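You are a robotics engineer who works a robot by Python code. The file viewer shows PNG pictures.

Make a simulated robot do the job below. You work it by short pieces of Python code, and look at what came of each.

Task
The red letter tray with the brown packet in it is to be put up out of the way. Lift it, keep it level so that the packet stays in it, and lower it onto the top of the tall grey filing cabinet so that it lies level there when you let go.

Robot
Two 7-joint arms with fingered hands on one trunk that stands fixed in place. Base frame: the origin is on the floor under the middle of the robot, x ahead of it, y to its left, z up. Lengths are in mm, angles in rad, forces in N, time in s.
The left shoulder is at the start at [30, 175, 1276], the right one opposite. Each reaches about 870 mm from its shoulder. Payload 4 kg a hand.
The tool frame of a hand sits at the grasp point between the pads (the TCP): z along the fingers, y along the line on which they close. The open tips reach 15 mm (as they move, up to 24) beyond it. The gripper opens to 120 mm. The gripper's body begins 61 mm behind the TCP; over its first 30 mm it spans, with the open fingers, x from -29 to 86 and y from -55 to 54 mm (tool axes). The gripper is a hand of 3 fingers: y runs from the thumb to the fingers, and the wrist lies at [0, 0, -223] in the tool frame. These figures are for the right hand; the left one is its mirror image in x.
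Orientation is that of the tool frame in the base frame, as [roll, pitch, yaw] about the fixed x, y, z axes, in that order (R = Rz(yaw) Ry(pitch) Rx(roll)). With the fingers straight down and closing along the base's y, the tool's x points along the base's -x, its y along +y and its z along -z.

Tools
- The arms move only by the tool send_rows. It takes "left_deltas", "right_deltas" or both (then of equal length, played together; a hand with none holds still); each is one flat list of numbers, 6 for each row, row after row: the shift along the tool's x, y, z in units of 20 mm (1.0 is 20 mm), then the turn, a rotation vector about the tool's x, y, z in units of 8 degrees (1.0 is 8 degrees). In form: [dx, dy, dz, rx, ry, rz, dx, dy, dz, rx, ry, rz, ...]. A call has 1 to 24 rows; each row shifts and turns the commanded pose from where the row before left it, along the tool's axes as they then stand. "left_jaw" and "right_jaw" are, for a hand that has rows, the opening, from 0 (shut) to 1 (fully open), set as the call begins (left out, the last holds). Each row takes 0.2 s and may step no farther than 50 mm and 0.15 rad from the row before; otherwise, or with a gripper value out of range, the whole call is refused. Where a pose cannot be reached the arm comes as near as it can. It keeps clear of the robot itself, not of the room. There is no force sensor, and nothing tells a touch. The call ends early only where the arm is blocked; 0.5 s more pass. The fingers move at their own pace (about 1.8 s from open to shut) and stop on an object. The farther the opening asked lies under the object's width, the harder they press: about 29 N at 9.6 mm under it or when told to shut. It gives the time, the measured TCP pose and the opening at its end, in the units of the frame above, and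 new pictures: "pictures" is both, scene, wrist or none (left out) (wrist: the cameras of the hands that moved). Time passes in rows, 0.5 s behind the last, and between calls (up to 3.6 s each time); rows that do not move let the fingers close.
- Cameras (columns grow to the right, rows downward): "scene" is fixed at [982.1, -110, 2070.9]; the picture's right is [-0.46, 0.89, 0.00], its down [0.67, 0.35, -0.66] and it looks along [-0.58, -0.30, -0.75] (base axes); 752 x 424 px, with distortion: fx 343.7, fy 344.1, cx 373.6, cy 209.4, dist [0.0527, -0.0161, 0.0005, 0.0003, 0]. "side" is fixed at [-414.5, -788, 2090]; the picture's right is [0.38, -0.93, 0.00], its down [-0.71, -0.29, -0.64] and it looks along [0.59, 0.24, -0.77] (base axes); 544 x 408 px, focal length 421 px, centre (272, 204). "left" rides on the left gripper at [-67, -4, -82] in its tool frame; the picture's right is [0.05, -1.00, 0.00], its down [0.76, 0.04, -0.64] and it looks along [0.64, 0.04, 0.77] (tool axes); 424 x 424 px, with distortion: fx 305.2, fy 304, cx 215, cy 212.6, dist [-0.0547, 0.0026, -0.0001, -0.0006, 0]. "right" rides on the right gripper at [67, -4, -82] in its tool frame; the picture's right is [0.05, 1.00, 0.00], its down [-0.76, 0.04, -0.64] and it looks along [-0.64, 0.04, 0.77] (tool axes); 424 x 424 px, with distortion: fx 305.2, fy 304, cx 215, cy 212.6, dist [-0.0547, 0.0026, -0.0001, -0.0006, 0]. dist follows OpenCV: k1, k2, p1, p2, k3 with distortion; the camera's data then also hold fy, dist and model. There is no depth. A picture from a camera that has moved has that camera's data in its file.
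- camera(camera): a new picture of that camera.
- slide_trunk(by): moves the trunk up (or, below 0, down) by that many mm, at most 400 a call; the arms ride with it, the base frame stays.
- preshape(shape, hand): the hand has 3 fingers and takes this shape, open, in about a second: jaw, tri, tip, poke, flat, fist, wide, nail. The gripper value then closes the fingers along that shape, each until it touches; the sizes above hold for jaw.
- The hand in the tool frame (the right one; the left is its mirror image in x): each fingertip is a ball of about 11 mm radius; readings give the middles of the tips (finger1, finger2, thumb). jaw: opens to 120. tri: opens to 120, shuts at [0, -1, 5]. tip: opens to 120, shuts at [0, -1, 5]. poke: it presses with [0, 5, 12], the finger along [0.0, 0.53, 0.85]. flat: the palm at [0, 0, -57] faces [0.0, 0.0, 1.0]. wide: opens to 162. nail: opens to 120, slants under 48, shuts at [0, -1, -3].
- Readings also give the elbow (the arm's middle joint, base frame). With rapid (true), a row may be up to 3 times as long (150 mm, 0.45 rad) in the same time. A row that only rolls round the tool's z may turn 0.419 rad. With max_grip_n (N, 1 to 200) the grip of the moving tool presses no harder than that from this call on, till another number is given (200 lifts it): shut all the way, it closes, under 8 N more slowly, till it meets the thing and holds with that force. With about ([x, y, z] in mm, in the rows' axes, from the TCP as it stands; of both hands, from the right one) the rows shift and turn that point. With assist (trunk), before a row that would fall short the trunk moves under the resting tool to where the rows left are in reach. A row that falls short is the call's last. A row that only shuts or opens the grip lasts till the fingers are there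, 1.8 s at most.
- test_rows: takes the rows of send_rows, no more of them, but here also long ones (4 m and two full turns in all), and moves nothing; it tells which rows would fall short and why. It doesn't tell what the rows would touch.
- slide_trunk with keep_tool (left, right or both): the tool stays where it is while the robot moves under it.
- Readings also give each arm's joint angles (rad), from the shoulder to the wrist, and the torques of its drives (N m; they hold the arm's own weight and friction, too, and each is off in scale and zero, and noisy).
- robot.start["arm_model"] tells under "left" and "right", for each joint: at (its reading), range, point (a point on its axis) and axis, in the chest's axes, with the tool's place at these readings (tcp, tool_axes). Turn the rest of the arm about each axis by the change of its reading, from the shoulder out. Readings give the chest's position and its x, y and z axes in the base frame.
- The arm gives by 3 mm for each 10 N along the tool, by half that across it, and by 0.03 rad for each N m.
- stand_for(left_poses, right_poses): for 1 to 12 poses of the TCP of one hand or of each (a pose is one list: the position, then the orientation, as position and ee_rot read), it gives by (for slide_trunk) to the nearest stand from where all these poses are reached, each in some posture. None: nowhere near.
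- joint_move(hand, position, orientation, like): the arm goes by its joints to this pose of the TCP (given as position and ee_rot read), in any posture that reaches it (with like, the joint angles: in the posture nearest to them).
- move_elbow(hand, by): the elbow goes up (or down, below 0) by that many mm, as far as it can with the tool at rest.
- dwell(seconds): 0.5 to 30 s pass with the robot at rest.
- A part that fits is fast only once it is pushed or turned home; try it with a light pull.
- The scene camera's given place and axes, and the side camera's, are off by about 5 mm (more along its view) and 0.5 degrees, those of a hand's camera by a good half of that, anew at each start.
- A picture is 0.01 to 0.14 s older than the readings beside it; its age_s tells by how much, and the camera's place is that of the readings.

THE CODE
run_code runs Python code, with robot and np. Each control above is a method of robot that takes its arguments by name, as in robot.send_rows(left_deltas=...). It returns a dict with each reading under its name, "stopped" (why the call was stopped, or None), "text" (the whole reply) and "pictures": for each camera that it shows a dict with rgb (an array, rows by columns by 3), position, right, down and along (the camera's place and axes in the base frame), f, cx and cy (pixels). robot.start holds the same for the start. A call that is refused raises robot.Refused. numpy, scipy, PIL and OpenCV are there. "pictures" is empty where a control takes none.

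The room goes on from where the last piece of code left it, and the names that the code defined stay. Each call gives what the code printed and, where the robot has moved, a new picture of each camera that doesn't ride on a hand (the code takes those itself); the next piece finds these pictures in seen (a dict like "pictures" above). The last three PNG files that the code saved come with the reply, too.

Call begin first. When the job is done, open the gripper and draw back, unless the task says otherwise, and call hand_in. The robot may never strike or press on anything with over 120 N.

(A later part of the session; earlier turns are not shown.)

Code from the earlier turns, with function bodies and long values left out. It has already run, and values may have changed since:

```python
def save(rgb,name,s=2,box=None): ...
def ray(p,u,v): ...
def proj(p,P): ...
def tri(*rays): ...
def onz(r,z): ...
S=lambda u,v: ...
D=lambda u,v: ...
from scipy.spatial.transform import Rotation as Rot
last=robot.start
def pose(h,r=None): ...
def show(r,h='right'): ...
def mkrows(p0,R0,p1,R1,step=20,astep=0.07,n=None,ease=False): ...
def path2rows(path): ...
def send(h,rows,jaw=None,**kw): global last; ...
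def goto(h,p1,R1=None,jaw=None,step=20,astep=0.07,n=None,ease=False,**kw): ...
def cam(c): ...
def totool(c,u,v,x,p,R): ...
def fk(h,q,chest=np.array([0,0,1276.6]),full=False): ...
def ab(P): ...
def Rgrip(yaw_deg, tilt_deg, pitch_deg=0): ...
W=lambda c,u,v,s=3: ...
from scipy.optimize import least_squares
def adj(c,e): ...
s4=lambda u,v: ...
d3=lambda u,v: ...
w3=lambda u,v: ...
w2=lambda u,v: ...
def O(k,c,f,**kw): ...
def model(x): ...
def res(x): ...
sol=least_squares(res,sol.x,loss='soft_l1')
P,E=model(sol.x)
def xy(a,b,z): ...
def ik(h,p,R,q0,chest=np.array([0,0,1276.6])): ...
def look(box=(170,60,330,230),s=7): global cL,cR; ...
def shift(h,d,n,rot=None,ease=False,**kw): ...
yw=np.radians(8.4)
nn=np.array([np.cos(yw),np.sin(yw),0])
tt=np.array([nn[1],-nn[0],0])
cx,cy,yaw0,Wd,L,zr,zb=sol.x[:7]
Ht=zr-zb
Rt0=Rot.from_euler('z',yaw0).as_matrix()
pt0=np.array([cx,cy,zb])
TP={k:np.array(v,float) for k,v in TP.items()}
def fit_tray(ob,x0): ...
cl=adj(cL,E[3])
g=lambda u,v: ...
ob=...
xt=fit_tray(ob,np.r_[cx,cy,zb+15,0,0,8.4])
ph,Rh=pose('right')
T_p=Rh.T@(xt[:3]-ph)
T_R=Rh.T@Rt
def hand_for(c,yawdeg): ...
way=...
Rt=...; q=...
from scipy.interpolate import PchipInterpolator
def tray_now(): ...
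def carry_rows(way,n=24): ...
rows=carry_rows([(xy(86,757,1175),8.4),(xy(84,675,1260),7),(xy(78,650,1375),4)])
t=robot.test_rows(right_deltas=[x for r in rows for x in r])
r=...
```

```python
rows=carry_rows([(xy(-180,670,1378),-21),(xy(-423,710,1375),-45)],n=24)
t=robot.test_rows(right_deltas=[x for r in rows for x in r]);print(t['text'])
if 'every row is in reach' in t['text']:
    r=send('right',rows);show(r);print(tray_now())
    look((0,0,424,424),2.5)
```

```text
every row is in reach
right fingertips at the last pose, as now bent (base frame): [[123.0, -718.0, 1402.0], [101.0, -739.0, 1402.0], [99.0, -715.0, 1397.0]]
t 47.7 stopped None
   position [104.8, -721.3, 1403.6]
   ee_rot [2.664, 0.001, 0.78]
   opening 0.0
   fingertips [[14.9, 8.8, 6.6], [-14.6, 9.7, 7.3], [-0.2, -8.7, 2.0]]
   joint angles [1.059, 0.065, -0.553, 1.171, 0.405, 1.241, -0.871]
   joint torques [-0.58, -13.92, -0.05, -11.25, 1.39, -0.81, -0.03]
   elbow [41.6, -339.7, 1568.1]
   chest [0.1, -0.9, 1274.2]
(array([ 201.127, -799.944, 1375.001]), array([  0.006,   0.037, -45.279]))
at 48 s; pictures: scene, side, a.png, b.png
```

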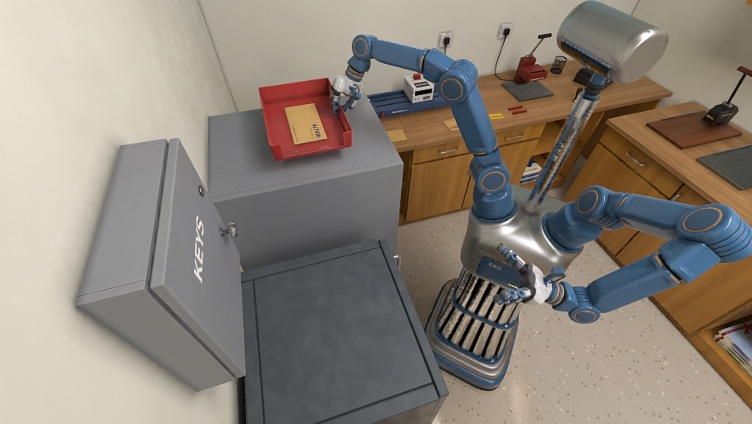

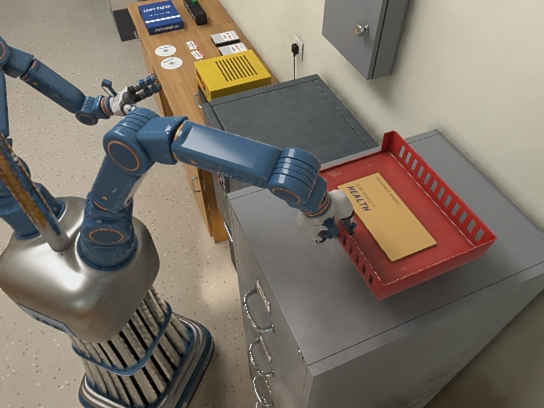

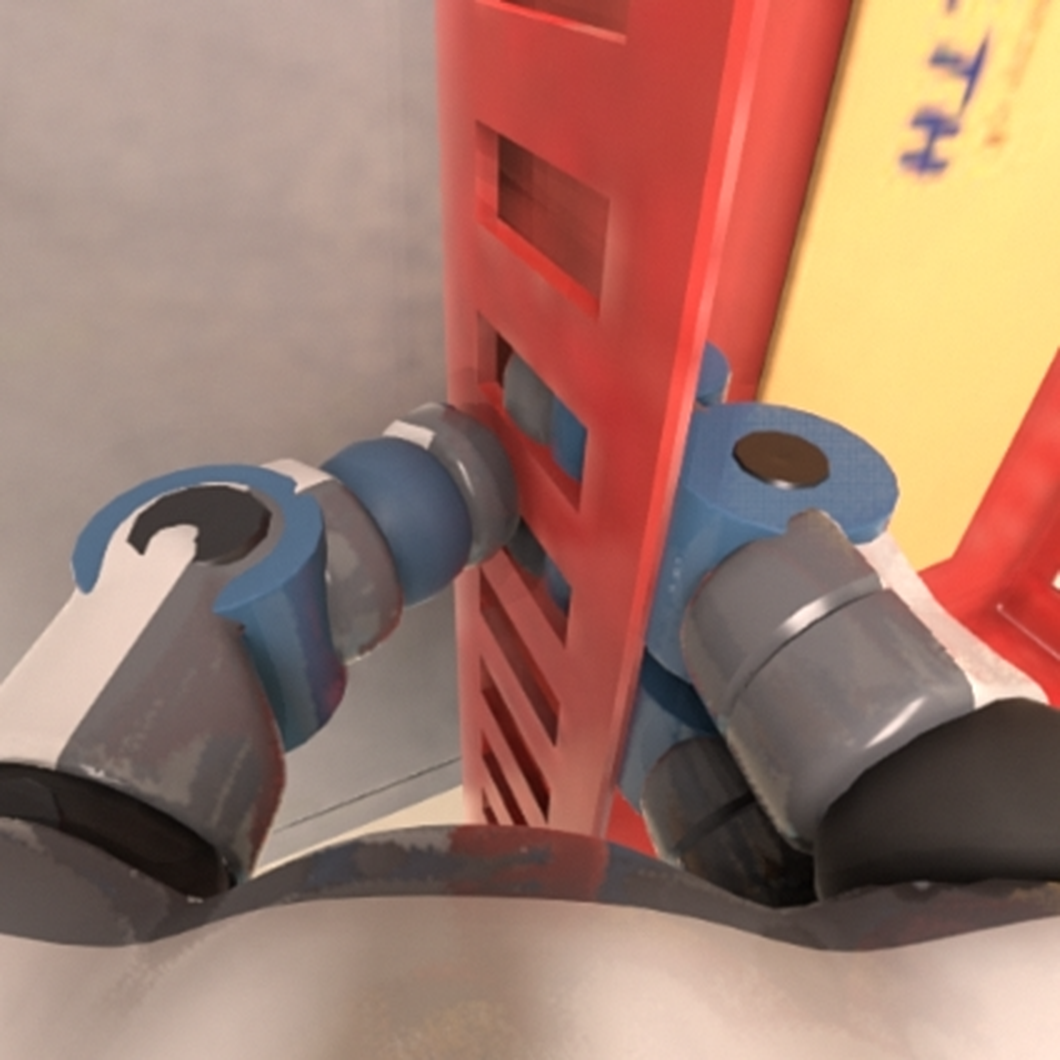

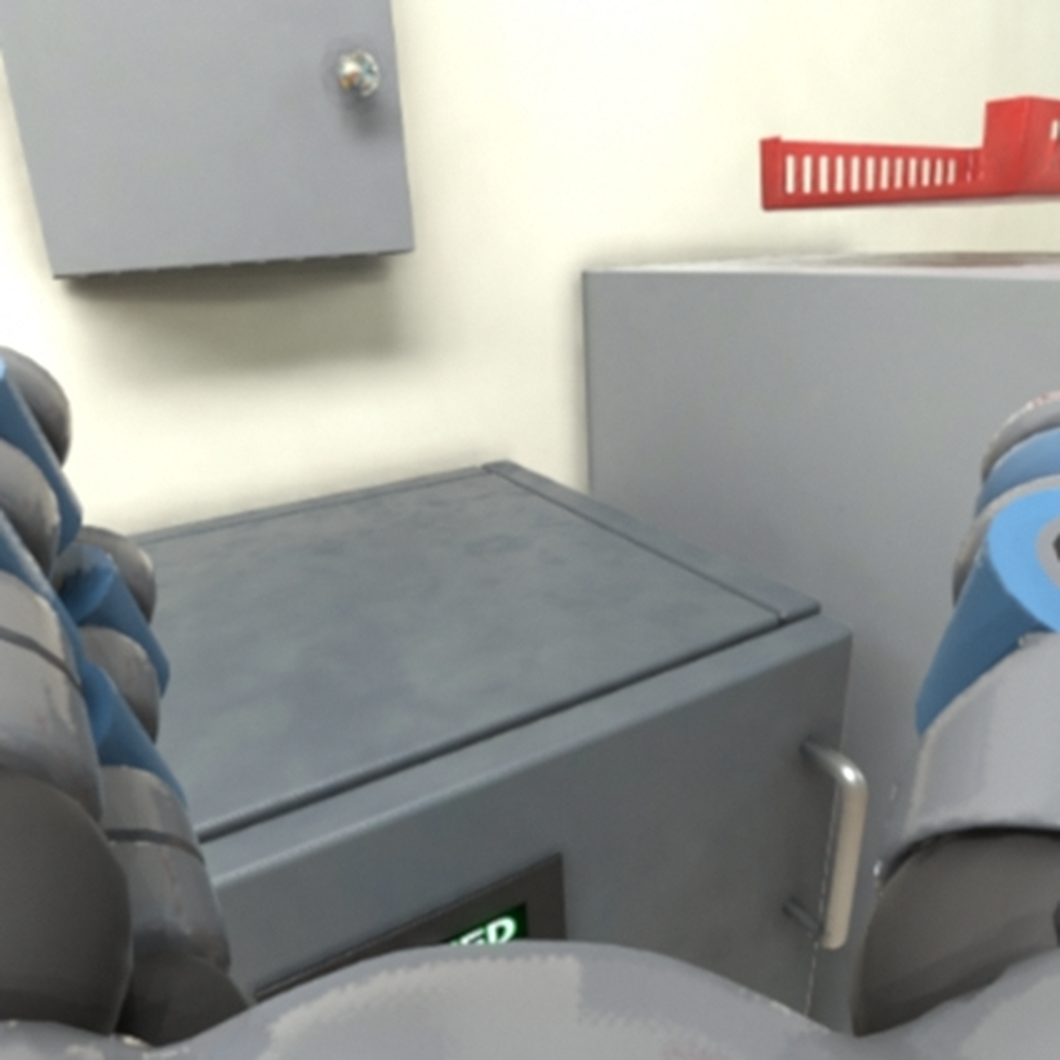

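```python
z=np.array([-0.36,-1,0.55]);z/=np.linalg.norm(z);x=np.array([0,0,-1.]);x-=z*(x@z);x/=np.linalg.norm(x)
RL=np.array([x,np.cross(z,x),z]).T
p0,R0=pose('left');rowsL=mkrows(p0,R0,np.array([410,-220,1350.]),RL,n=14)
t=robot.test_rows(left_deltas=[x for r in rowsL for x in r]);print(t['text'])
if 'every row is in reach' in t['text']:
    r=send('left',rowsL);show(r,'left')
r=send('right',carry_rows([(xy(-423,710,1333),-45)],n=10));show(r);print(tray_now())
look((90,20,350,200),5)
```

```text
every row is in reach
left fingertips at the last pose, as now bent (base frame): [[477.0, -242.0, 1365.0], [472.0, -255.0, 1338.0], [341.0, -198.0, 1351.0]]
t 51.6 stopped None
   position [408.8, -219.8, 1348.1]
   ee_rot [-0.016, 1.096, -1.93]
   opening 119.8
   fingertips [[-14.8, 71.2, 4.8], [15.9, 71.1, 4.8], [-1.1, -72.1, 3.4]]
   joint angles [-0.089, 1.052, 0.438, 1.628, 1.466, 1.36, -0.934]
   joint torques [-5.26, -15.49, 5.67, -2.87, 0.48, 1.06, -0.07]
   elbow [332.1, 181.4, 1417.9]
   chest [1.5, -1.1, 1273.2]
t 54.1 stopped None
   position [105.5, -723.0, 1360.2]
   ee_rot [2.661, 0.001, 0.781]
   opening 0.1
   fingertips [[14.9, 8.8, 6.6], [-15.1, 9.1, 7.6], [0.1, -10.4, 1.9]]
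   joint angles [1.054, 0.065, -0.552, 1.304, 0.422, 1.117, -0.922]
   joint torques [-0.6, -14.18, -0.1, -11.83, 1.36, -0.66, 0.0]
   elbow [39.5, -339.6, 1568.0]
   chest [1.4, -1.1, 1273.2]
(array([ 201.966, -801.607, 1331.972]), array([  0.006,  -0.135, -45.221]))
at 54 s; pictures: scene, side, a.png, b.png
```

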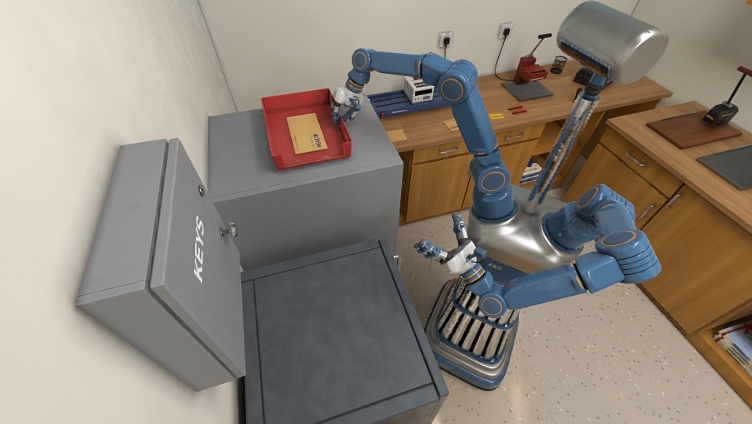

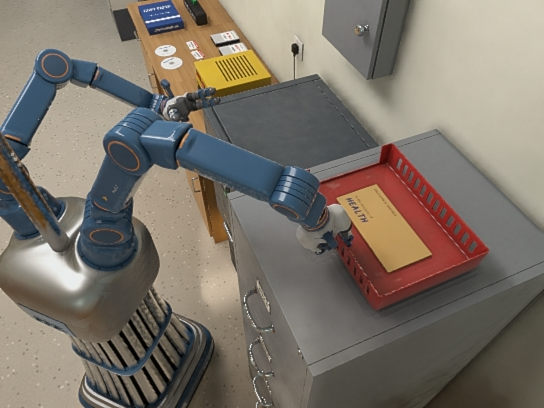

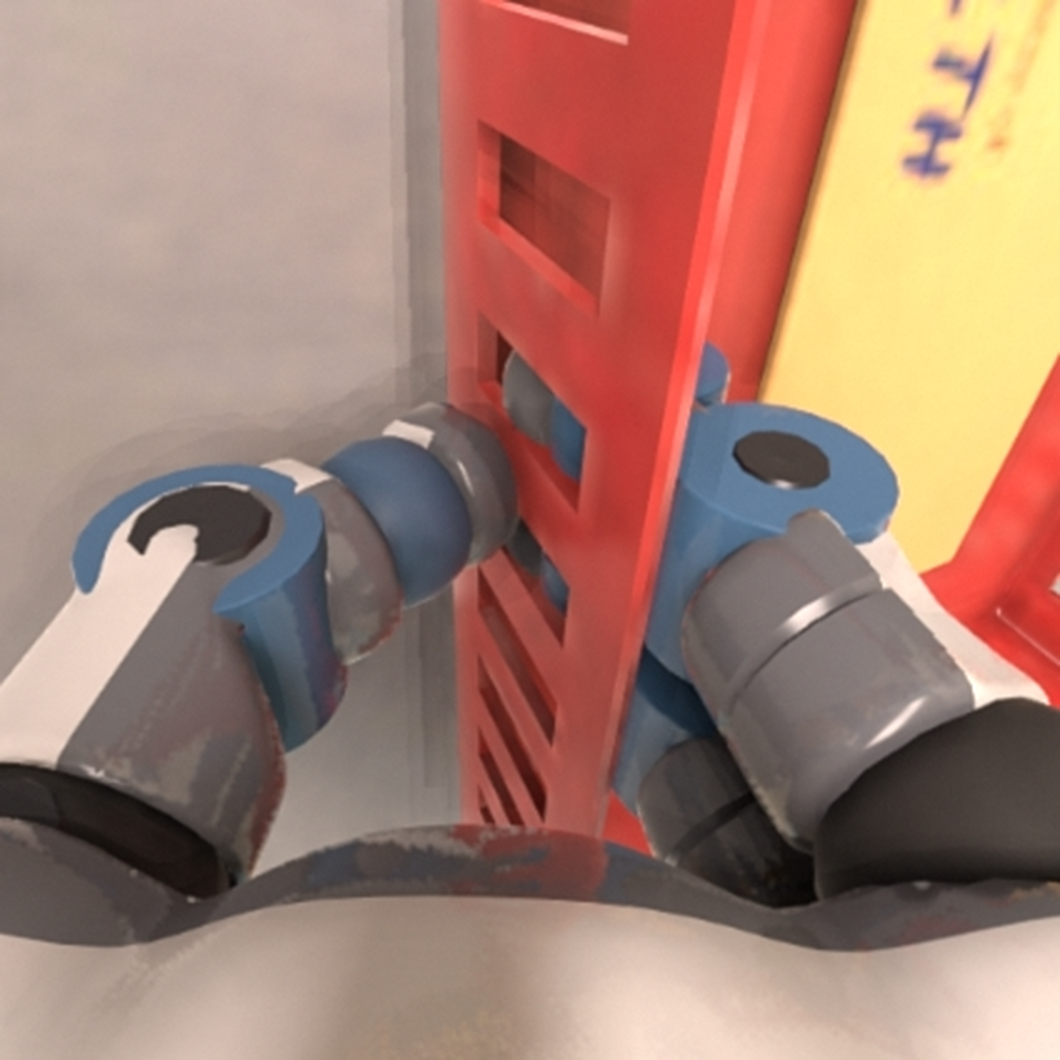

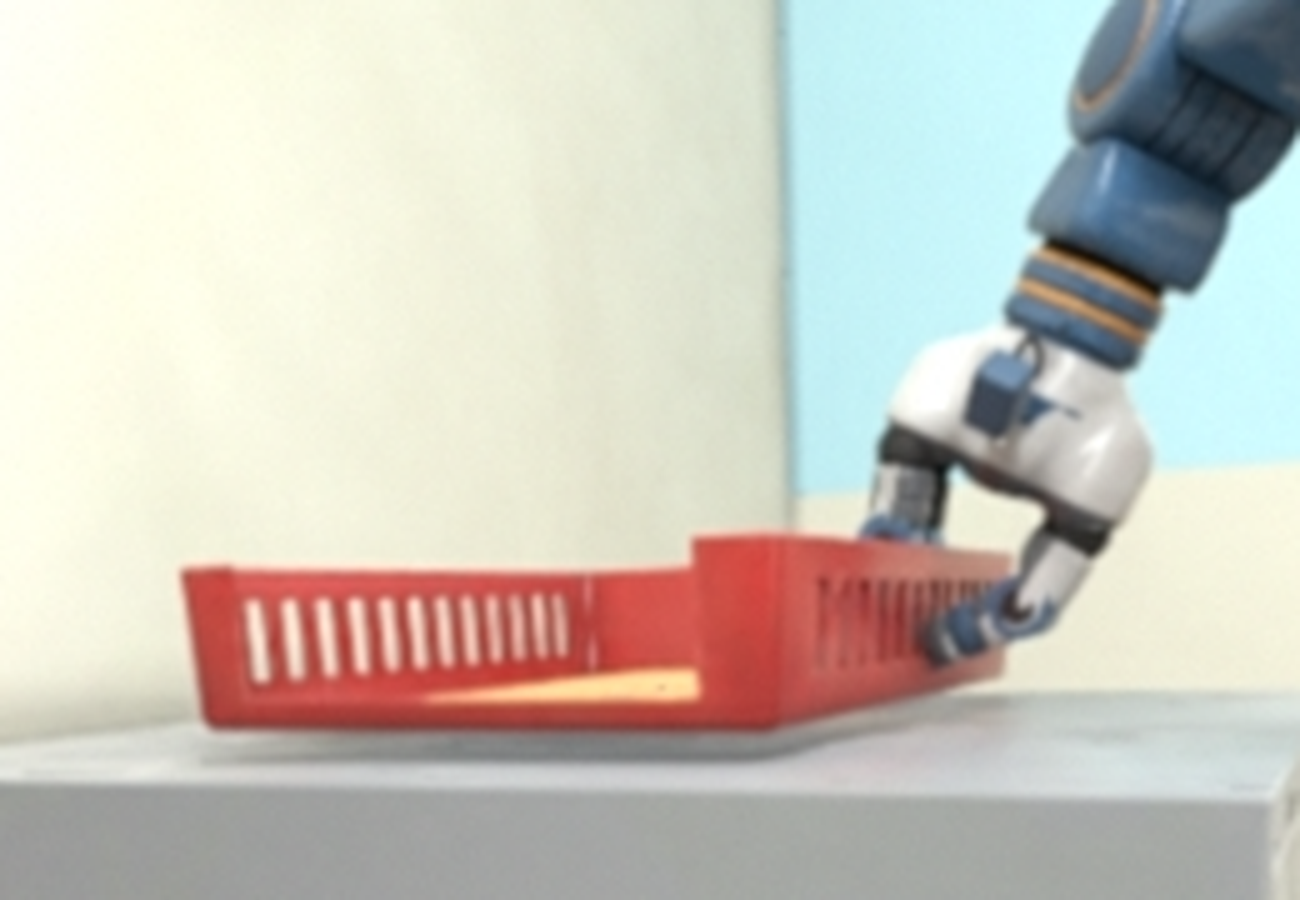

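```python
cl=adj(cL,E[3]);g=lambda u,v:np.array([90+u/5-.5,20+v/5-.5])
for uv in [(50,783),(600,789),(1260,797)]:
    o,d=ray(cl,*g(*uv));an=np.array([.7071,.7071,0]);s=(-188-o@an)/(d@an);print('edge',ab(o+s*d),(o+s*d)[2].round(1))
c,e=tray_now();Rt=Rot.from_euler('xyz',e,degrees=True).as_matrix()
for k in ['FF','FFb','FN','FNb','BN','BNb']:
    print(k,((proj(cl,c+Rt@TP[k])[0]+.5-[90,20])*5).round())
def st():
    r=last;print(r['right_position'],r['right_ee_rot'],r['right_joint torques'],tray_now()[0][2].round(1))
for dz,n in [(-6,3),(-3,2),(-2,2)]:
    shift('right',[0,0,dz],n);st()
look((90,80,350,200),5)
```

```text
edge [-188.  847. 1320.] 1320.5
edge [-188.  616. 1321.] 1321.1
edge [-188.  430. 1322.] 1322.3
FF [181. 574.]
FFb [210. 734.]
FN [770. 537.]
FNb [767. 734.]
BN [1012.  556.]
BNb [1002.  681.]
[105.6, -724.7, 1355.9] [2.662, 0.001, 0.781] [-0.85, -14.29, 0.31, -11.32, 1.3, -0.73, -0.02] 1327.5
[107.4, -722.0, 1352.3] [2.662, 0.001, 0.781] [-0.71, -13.97, -0.02, -10.91, 1.29, -0.59, -0.06] 1323.9
[106.9, -721.6, 1352.2] [2.658, 0.0, 0.78] [-0.03, -12.64, -0.67, -8.67, 0.84, -0.43, -0.1] 1324.4
at 56 s; pictures: scene, side, a.png, b.png
```

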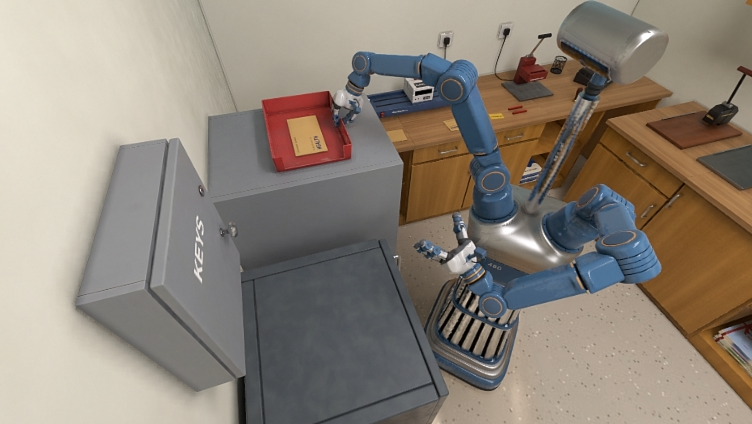

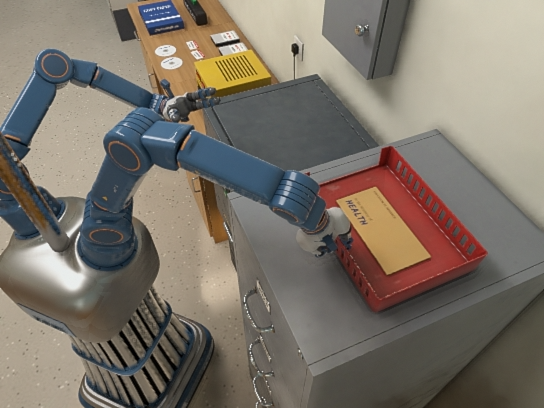

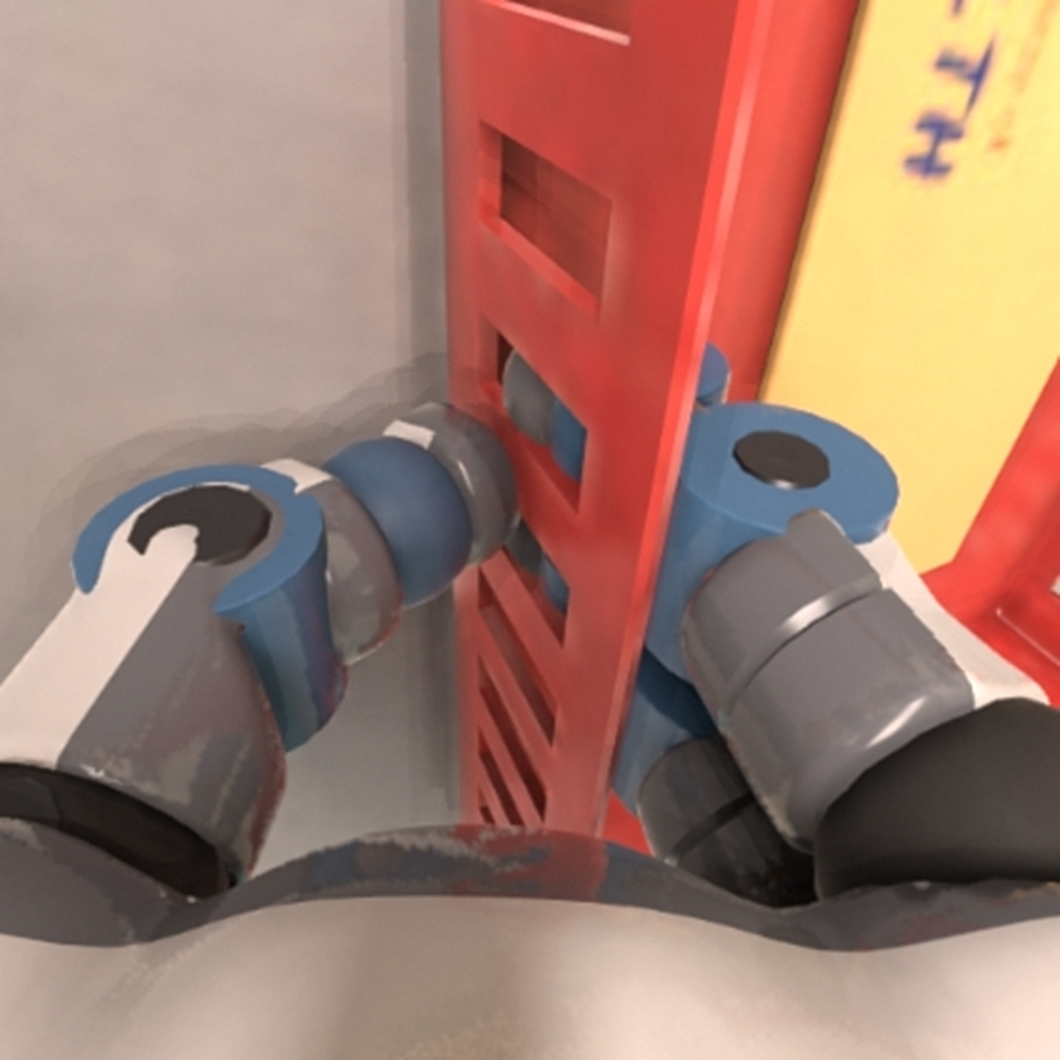

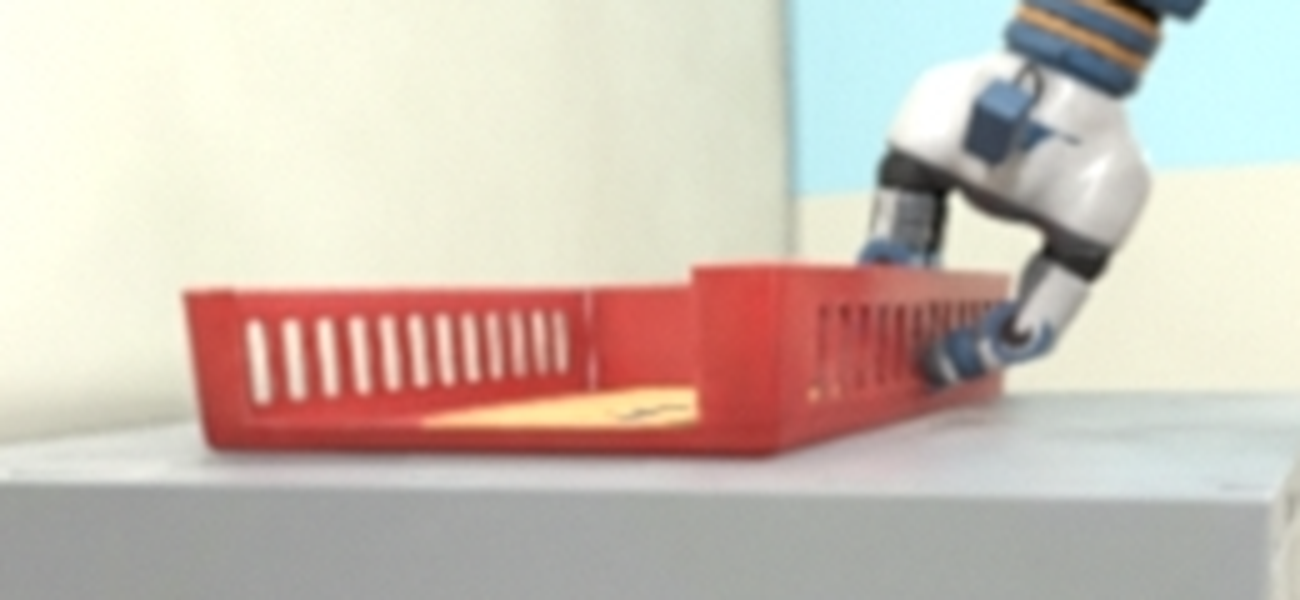

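```python
shift('right',[0,0,-1],2);st()
r=send('right',[[0]*6]*4,jaw=0.14);st();print(r['right_fingertips'],r['right_opening'])
look((90,80,350,200),5)
```

```text
[105.2, -722.0, 1352.7] [2.658, 0.0, 0.78] [0.16, -10.98, -0.74, -7.82, 0.27, -0.28, -0.03] 1324.9
[105.6, -722.8, 1348.4] [2.667, -0.001, 0.782] [-0.42, -11.69, -0.15, -8.86, 0.52, -0.2, -0.06] 1319.5
[[15.4, 19.4, 4.6], [-15.1, 18.5, 4.8], [-0.9, -21.2, 3.5]] 17.2
at 59 s; pictures: scene, side, a.png, b.png
```

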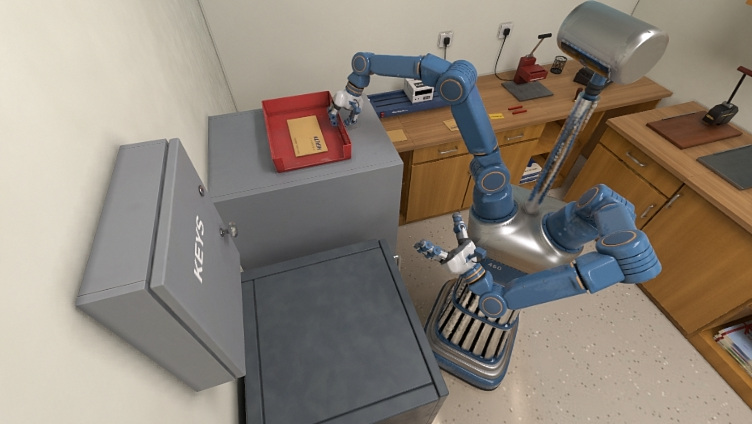

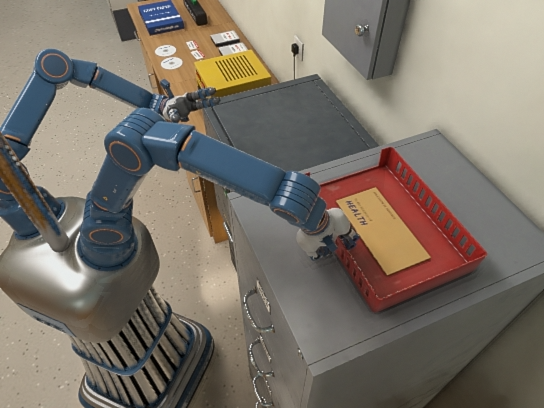

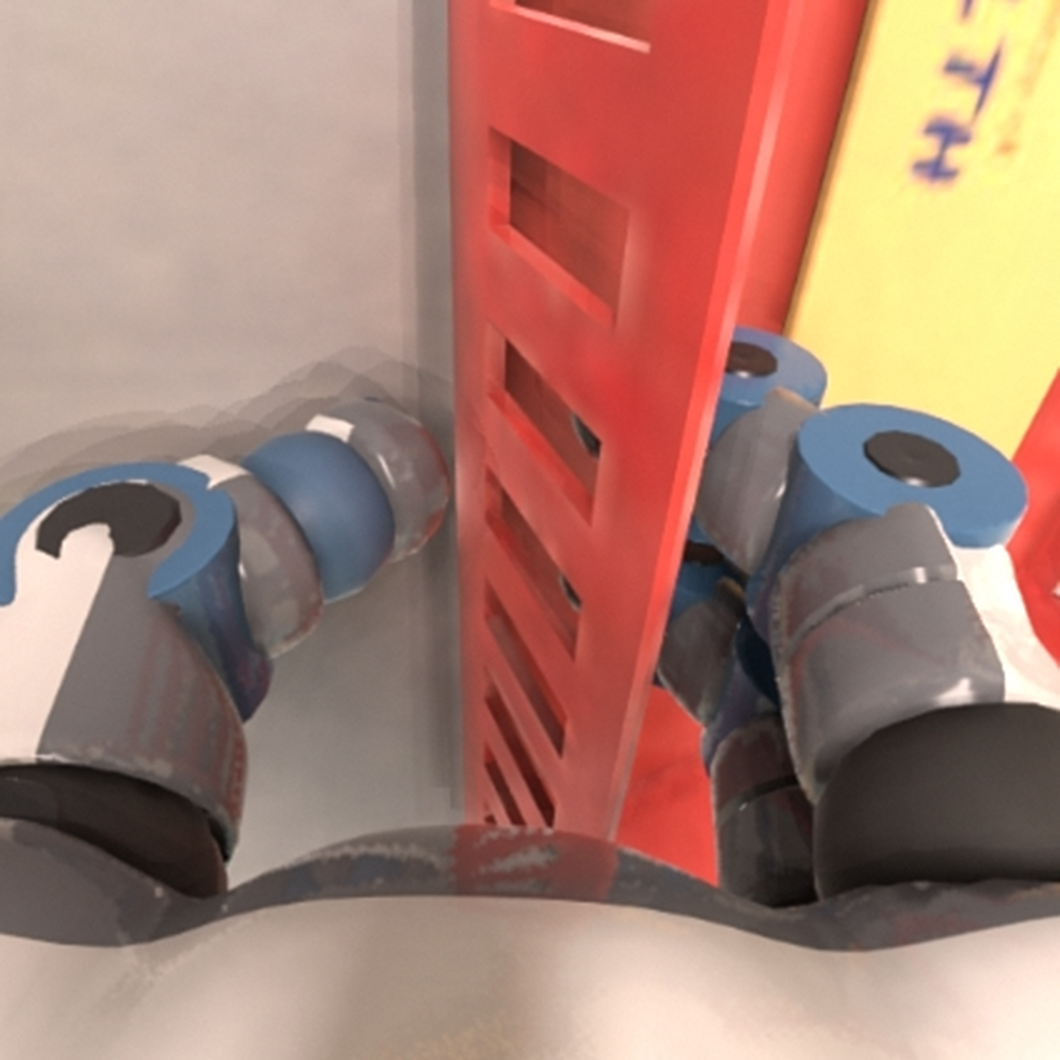

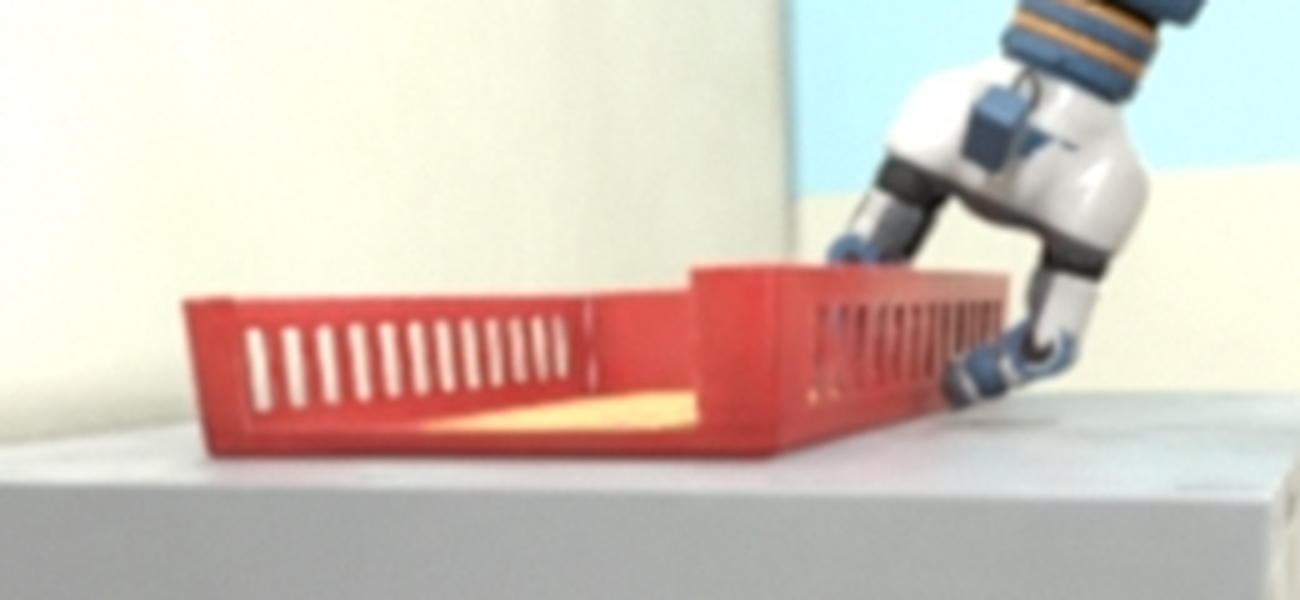

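```python
shift('right',[0,0,8],3);st()
send('right',[[0]*6]*2,jaw=0.25)
shift('right',[0,0,85],10);st()
look((90,20,350,200),5)
```

```text
[105.3, -721.0, 1357.7] [2.668, -0.001, 0.782] [-0.44, -11.96, -0.1, -8.68, 0.44, -0.22, 0.01] 1328.6
[105.3, -722.7, 1443.2] [2.668, -0.001, 0.782] [-0.39, -11.97, -0.75, -8.12, 0.66, -0.27, -0.07] 1414.1
at 63 s; pictures: scene, side, a.png, b.png
```

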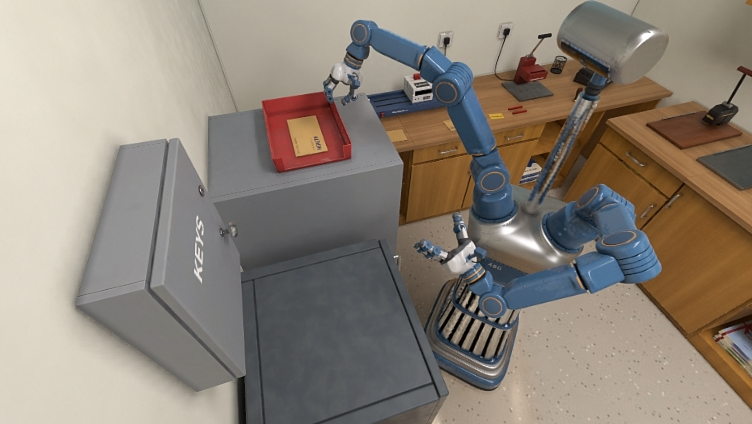

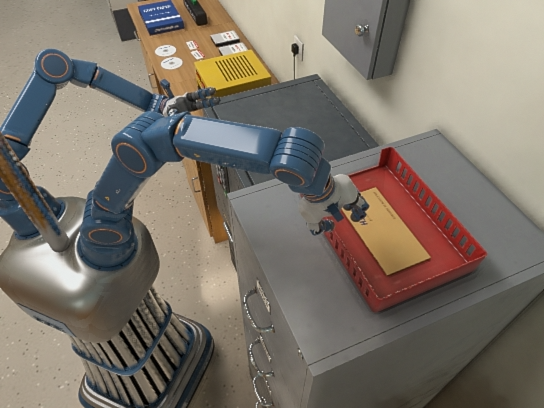

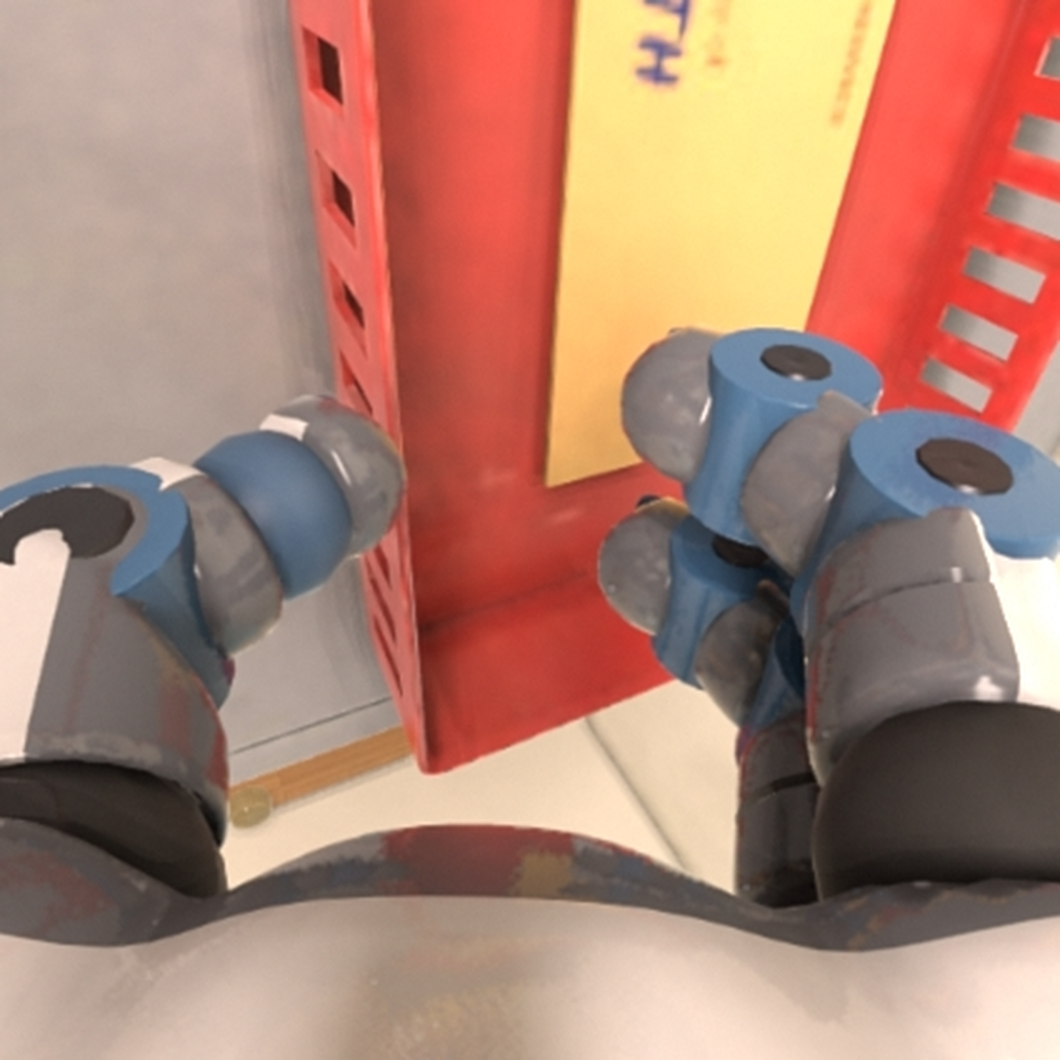

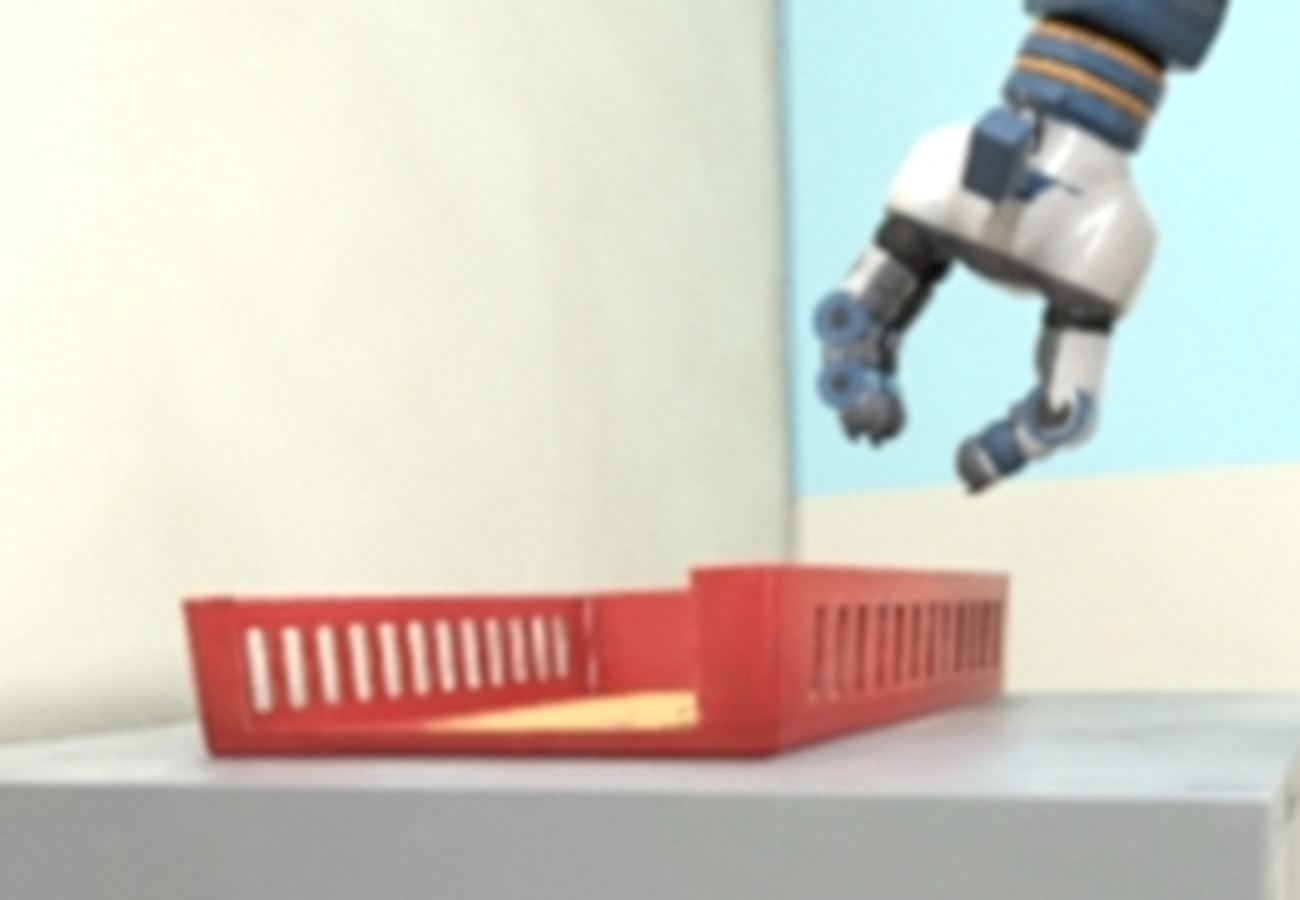

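```python
shift('right',[0,30,50],4);st()
p0,R0=pose('left');send('left',mkrows(p0,R0,np.array([420,-40,1400.]),R0,n=10))
p0,R0=pose('right');rows=mkrows(p0,R0,np.array([200,-480,1520.]),Rgrip(-35,10),n=14)
t=robot.test_rows(right_deltas=[x for r in rows for x in r]);print(t['text'])
if 'every row is in reach' in t['text']: show(send('right',rows,jaw=1.0))
last=robot.dwell(seconds=2)
fs,fd=cam('scene'),cam('side')
save(fs['rgb'],'a.png',6,(200,70,410,215));save(fd['rgb'],'b.png',4,(220,120,544,390))
```

```text
[104.7, -692.2, 1492.2] [2.668, -0.001, 0.782] [-0.19, -10.71, -0.3, -8.18, 0.63, -0.25, -0.09] 1463.1
every row is in reach
right fingertips at the last pose, as now bent (base frame): [[230.0, -482.0, 1519.0], [213.0, -507.0, 1519.0], [179.0, -464.0, 1512.0]]
t 70.5 stopped None
   position [200.4, -479.8, 1520.6]
   ee_rot [2.959, 0.006, 0.953]
   opening 119.2
   fingertips [[14.1, 70.9, 5.2], [-14.4, 71.1, 4.6], [-0.1, -72.0, 4.0]]
   joint angles [0.833, -0.295, 0.101, 1.262, -0.206, 1.744, -0.22]
   joint torques [-0.73, -5.69, 1.39, -7.72, 0.19, -0.07, -0.09]
   elbow [-7.2, -240.5, 1603.8]
   chest [-0.9, -0.4, 1276.1]
at 72 s; pictures: scene, side, a.png, b.png
```

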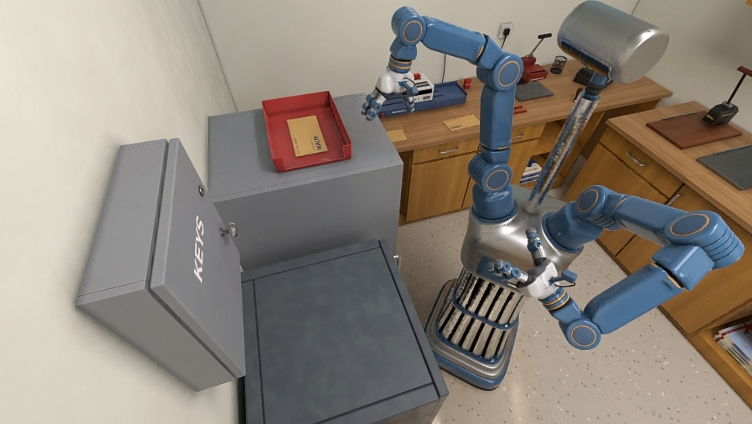

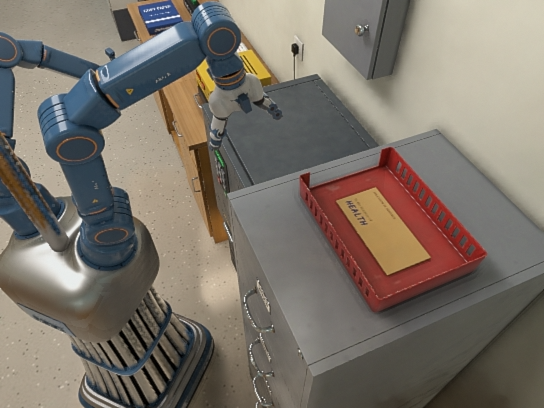

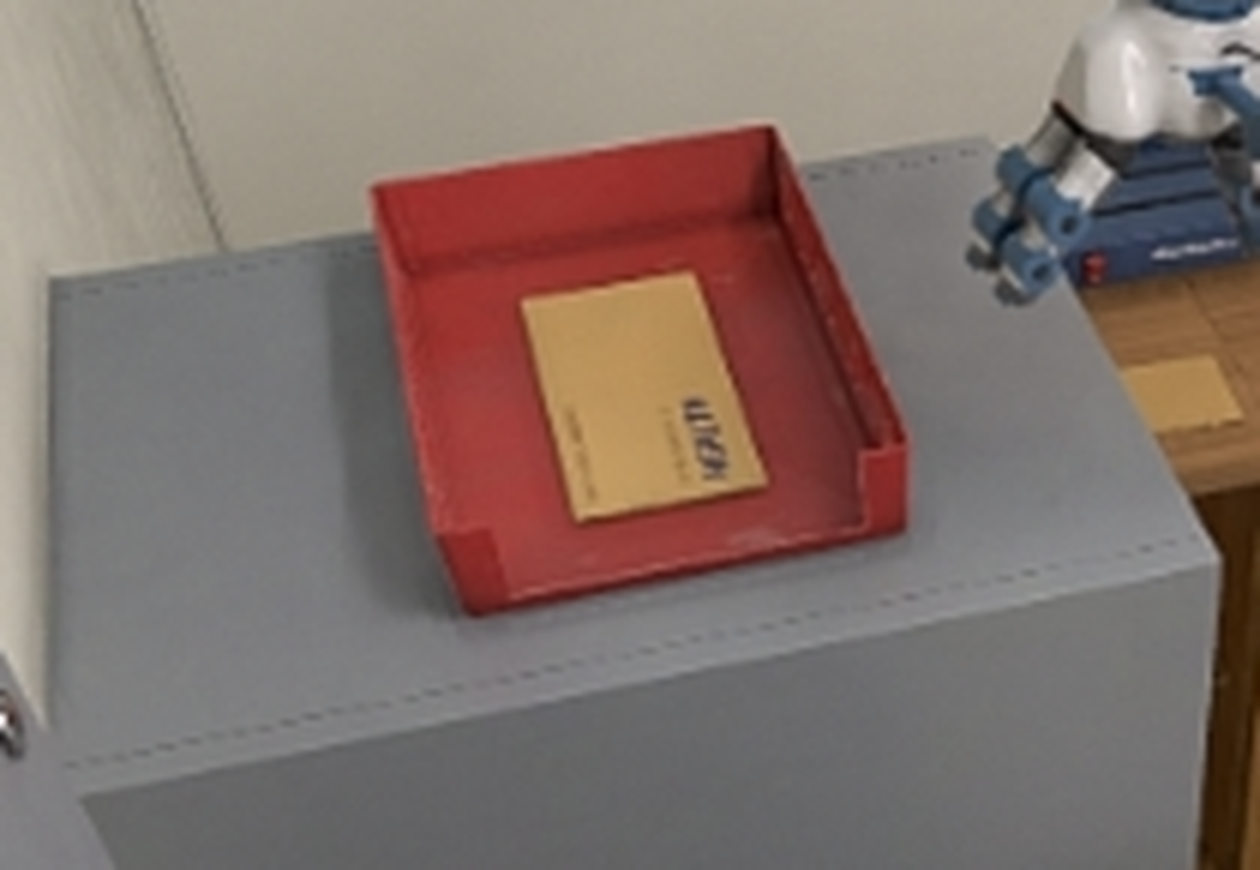

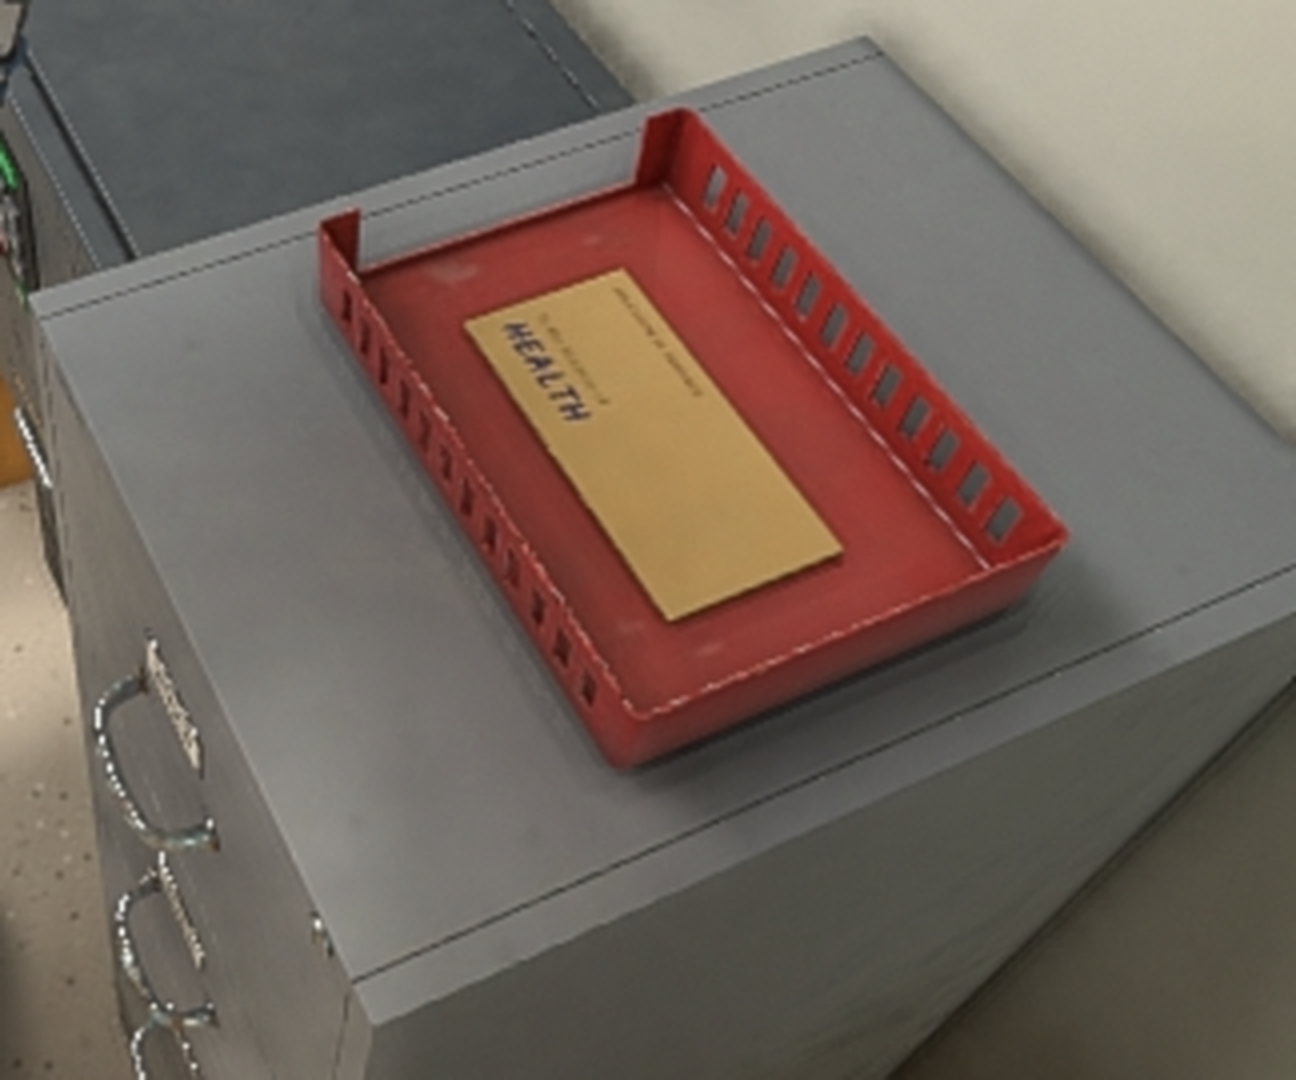

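```python
a_,b_=adj(fs,E[0]),adj(fd,E[1])
ga=lambda u,v:np.array([200+u/6-.5,70+v/6-.5]);gb=lambda u,v:np.array([220+u/4-.5,120+v/4-.5])
ob=[(a_,n,ga(*uv)) for n,uv in dict(BN=(776,124),BF=(368,187),FN=(909,445),FF=(436,535),P1=(576,520),P2=(522,299),P3=(768,484),P4=(694,270)).items()]
ob+=[(b_,n,gb(*uv)) for n,uv in dict(BN=(640,720),BF=(1071,538),FN=(317,221),FF=(686,106),P1=(622,267),P2=(844,552),P3=(463,322),P4=(668,620)).items()]
xf=fit_tray(ob,np.r_[200,-800,1322,0,0,-45]);Rt=Rot.from_euler('xyz',xf[3:],degrees=True).as_matrix()
print({k:ab(xf[:3]+Rt@TP[k]).tolist() for k in ['BN','BF','FN','FF']},'cabinet a -655..-188, b 429..1045')
```

```text
tray [ 201.41 -801.57 1322.7     0.18    0.17  -44.91] rms 0.58
{'BN': [-594.0, 585.0, 1386.0], 'BF': [-593.0, 834.0, 1385.0], 'FN': [-256.0, 584.0, 1387.0], 'FF': [-256.0, 834.0, 1386.0]} cabinet a -655..-188, b 429..1045
at 72 s; pictures: none, as the robot has not moved
```

Request:
hand_in()

```text
Handed in.
```

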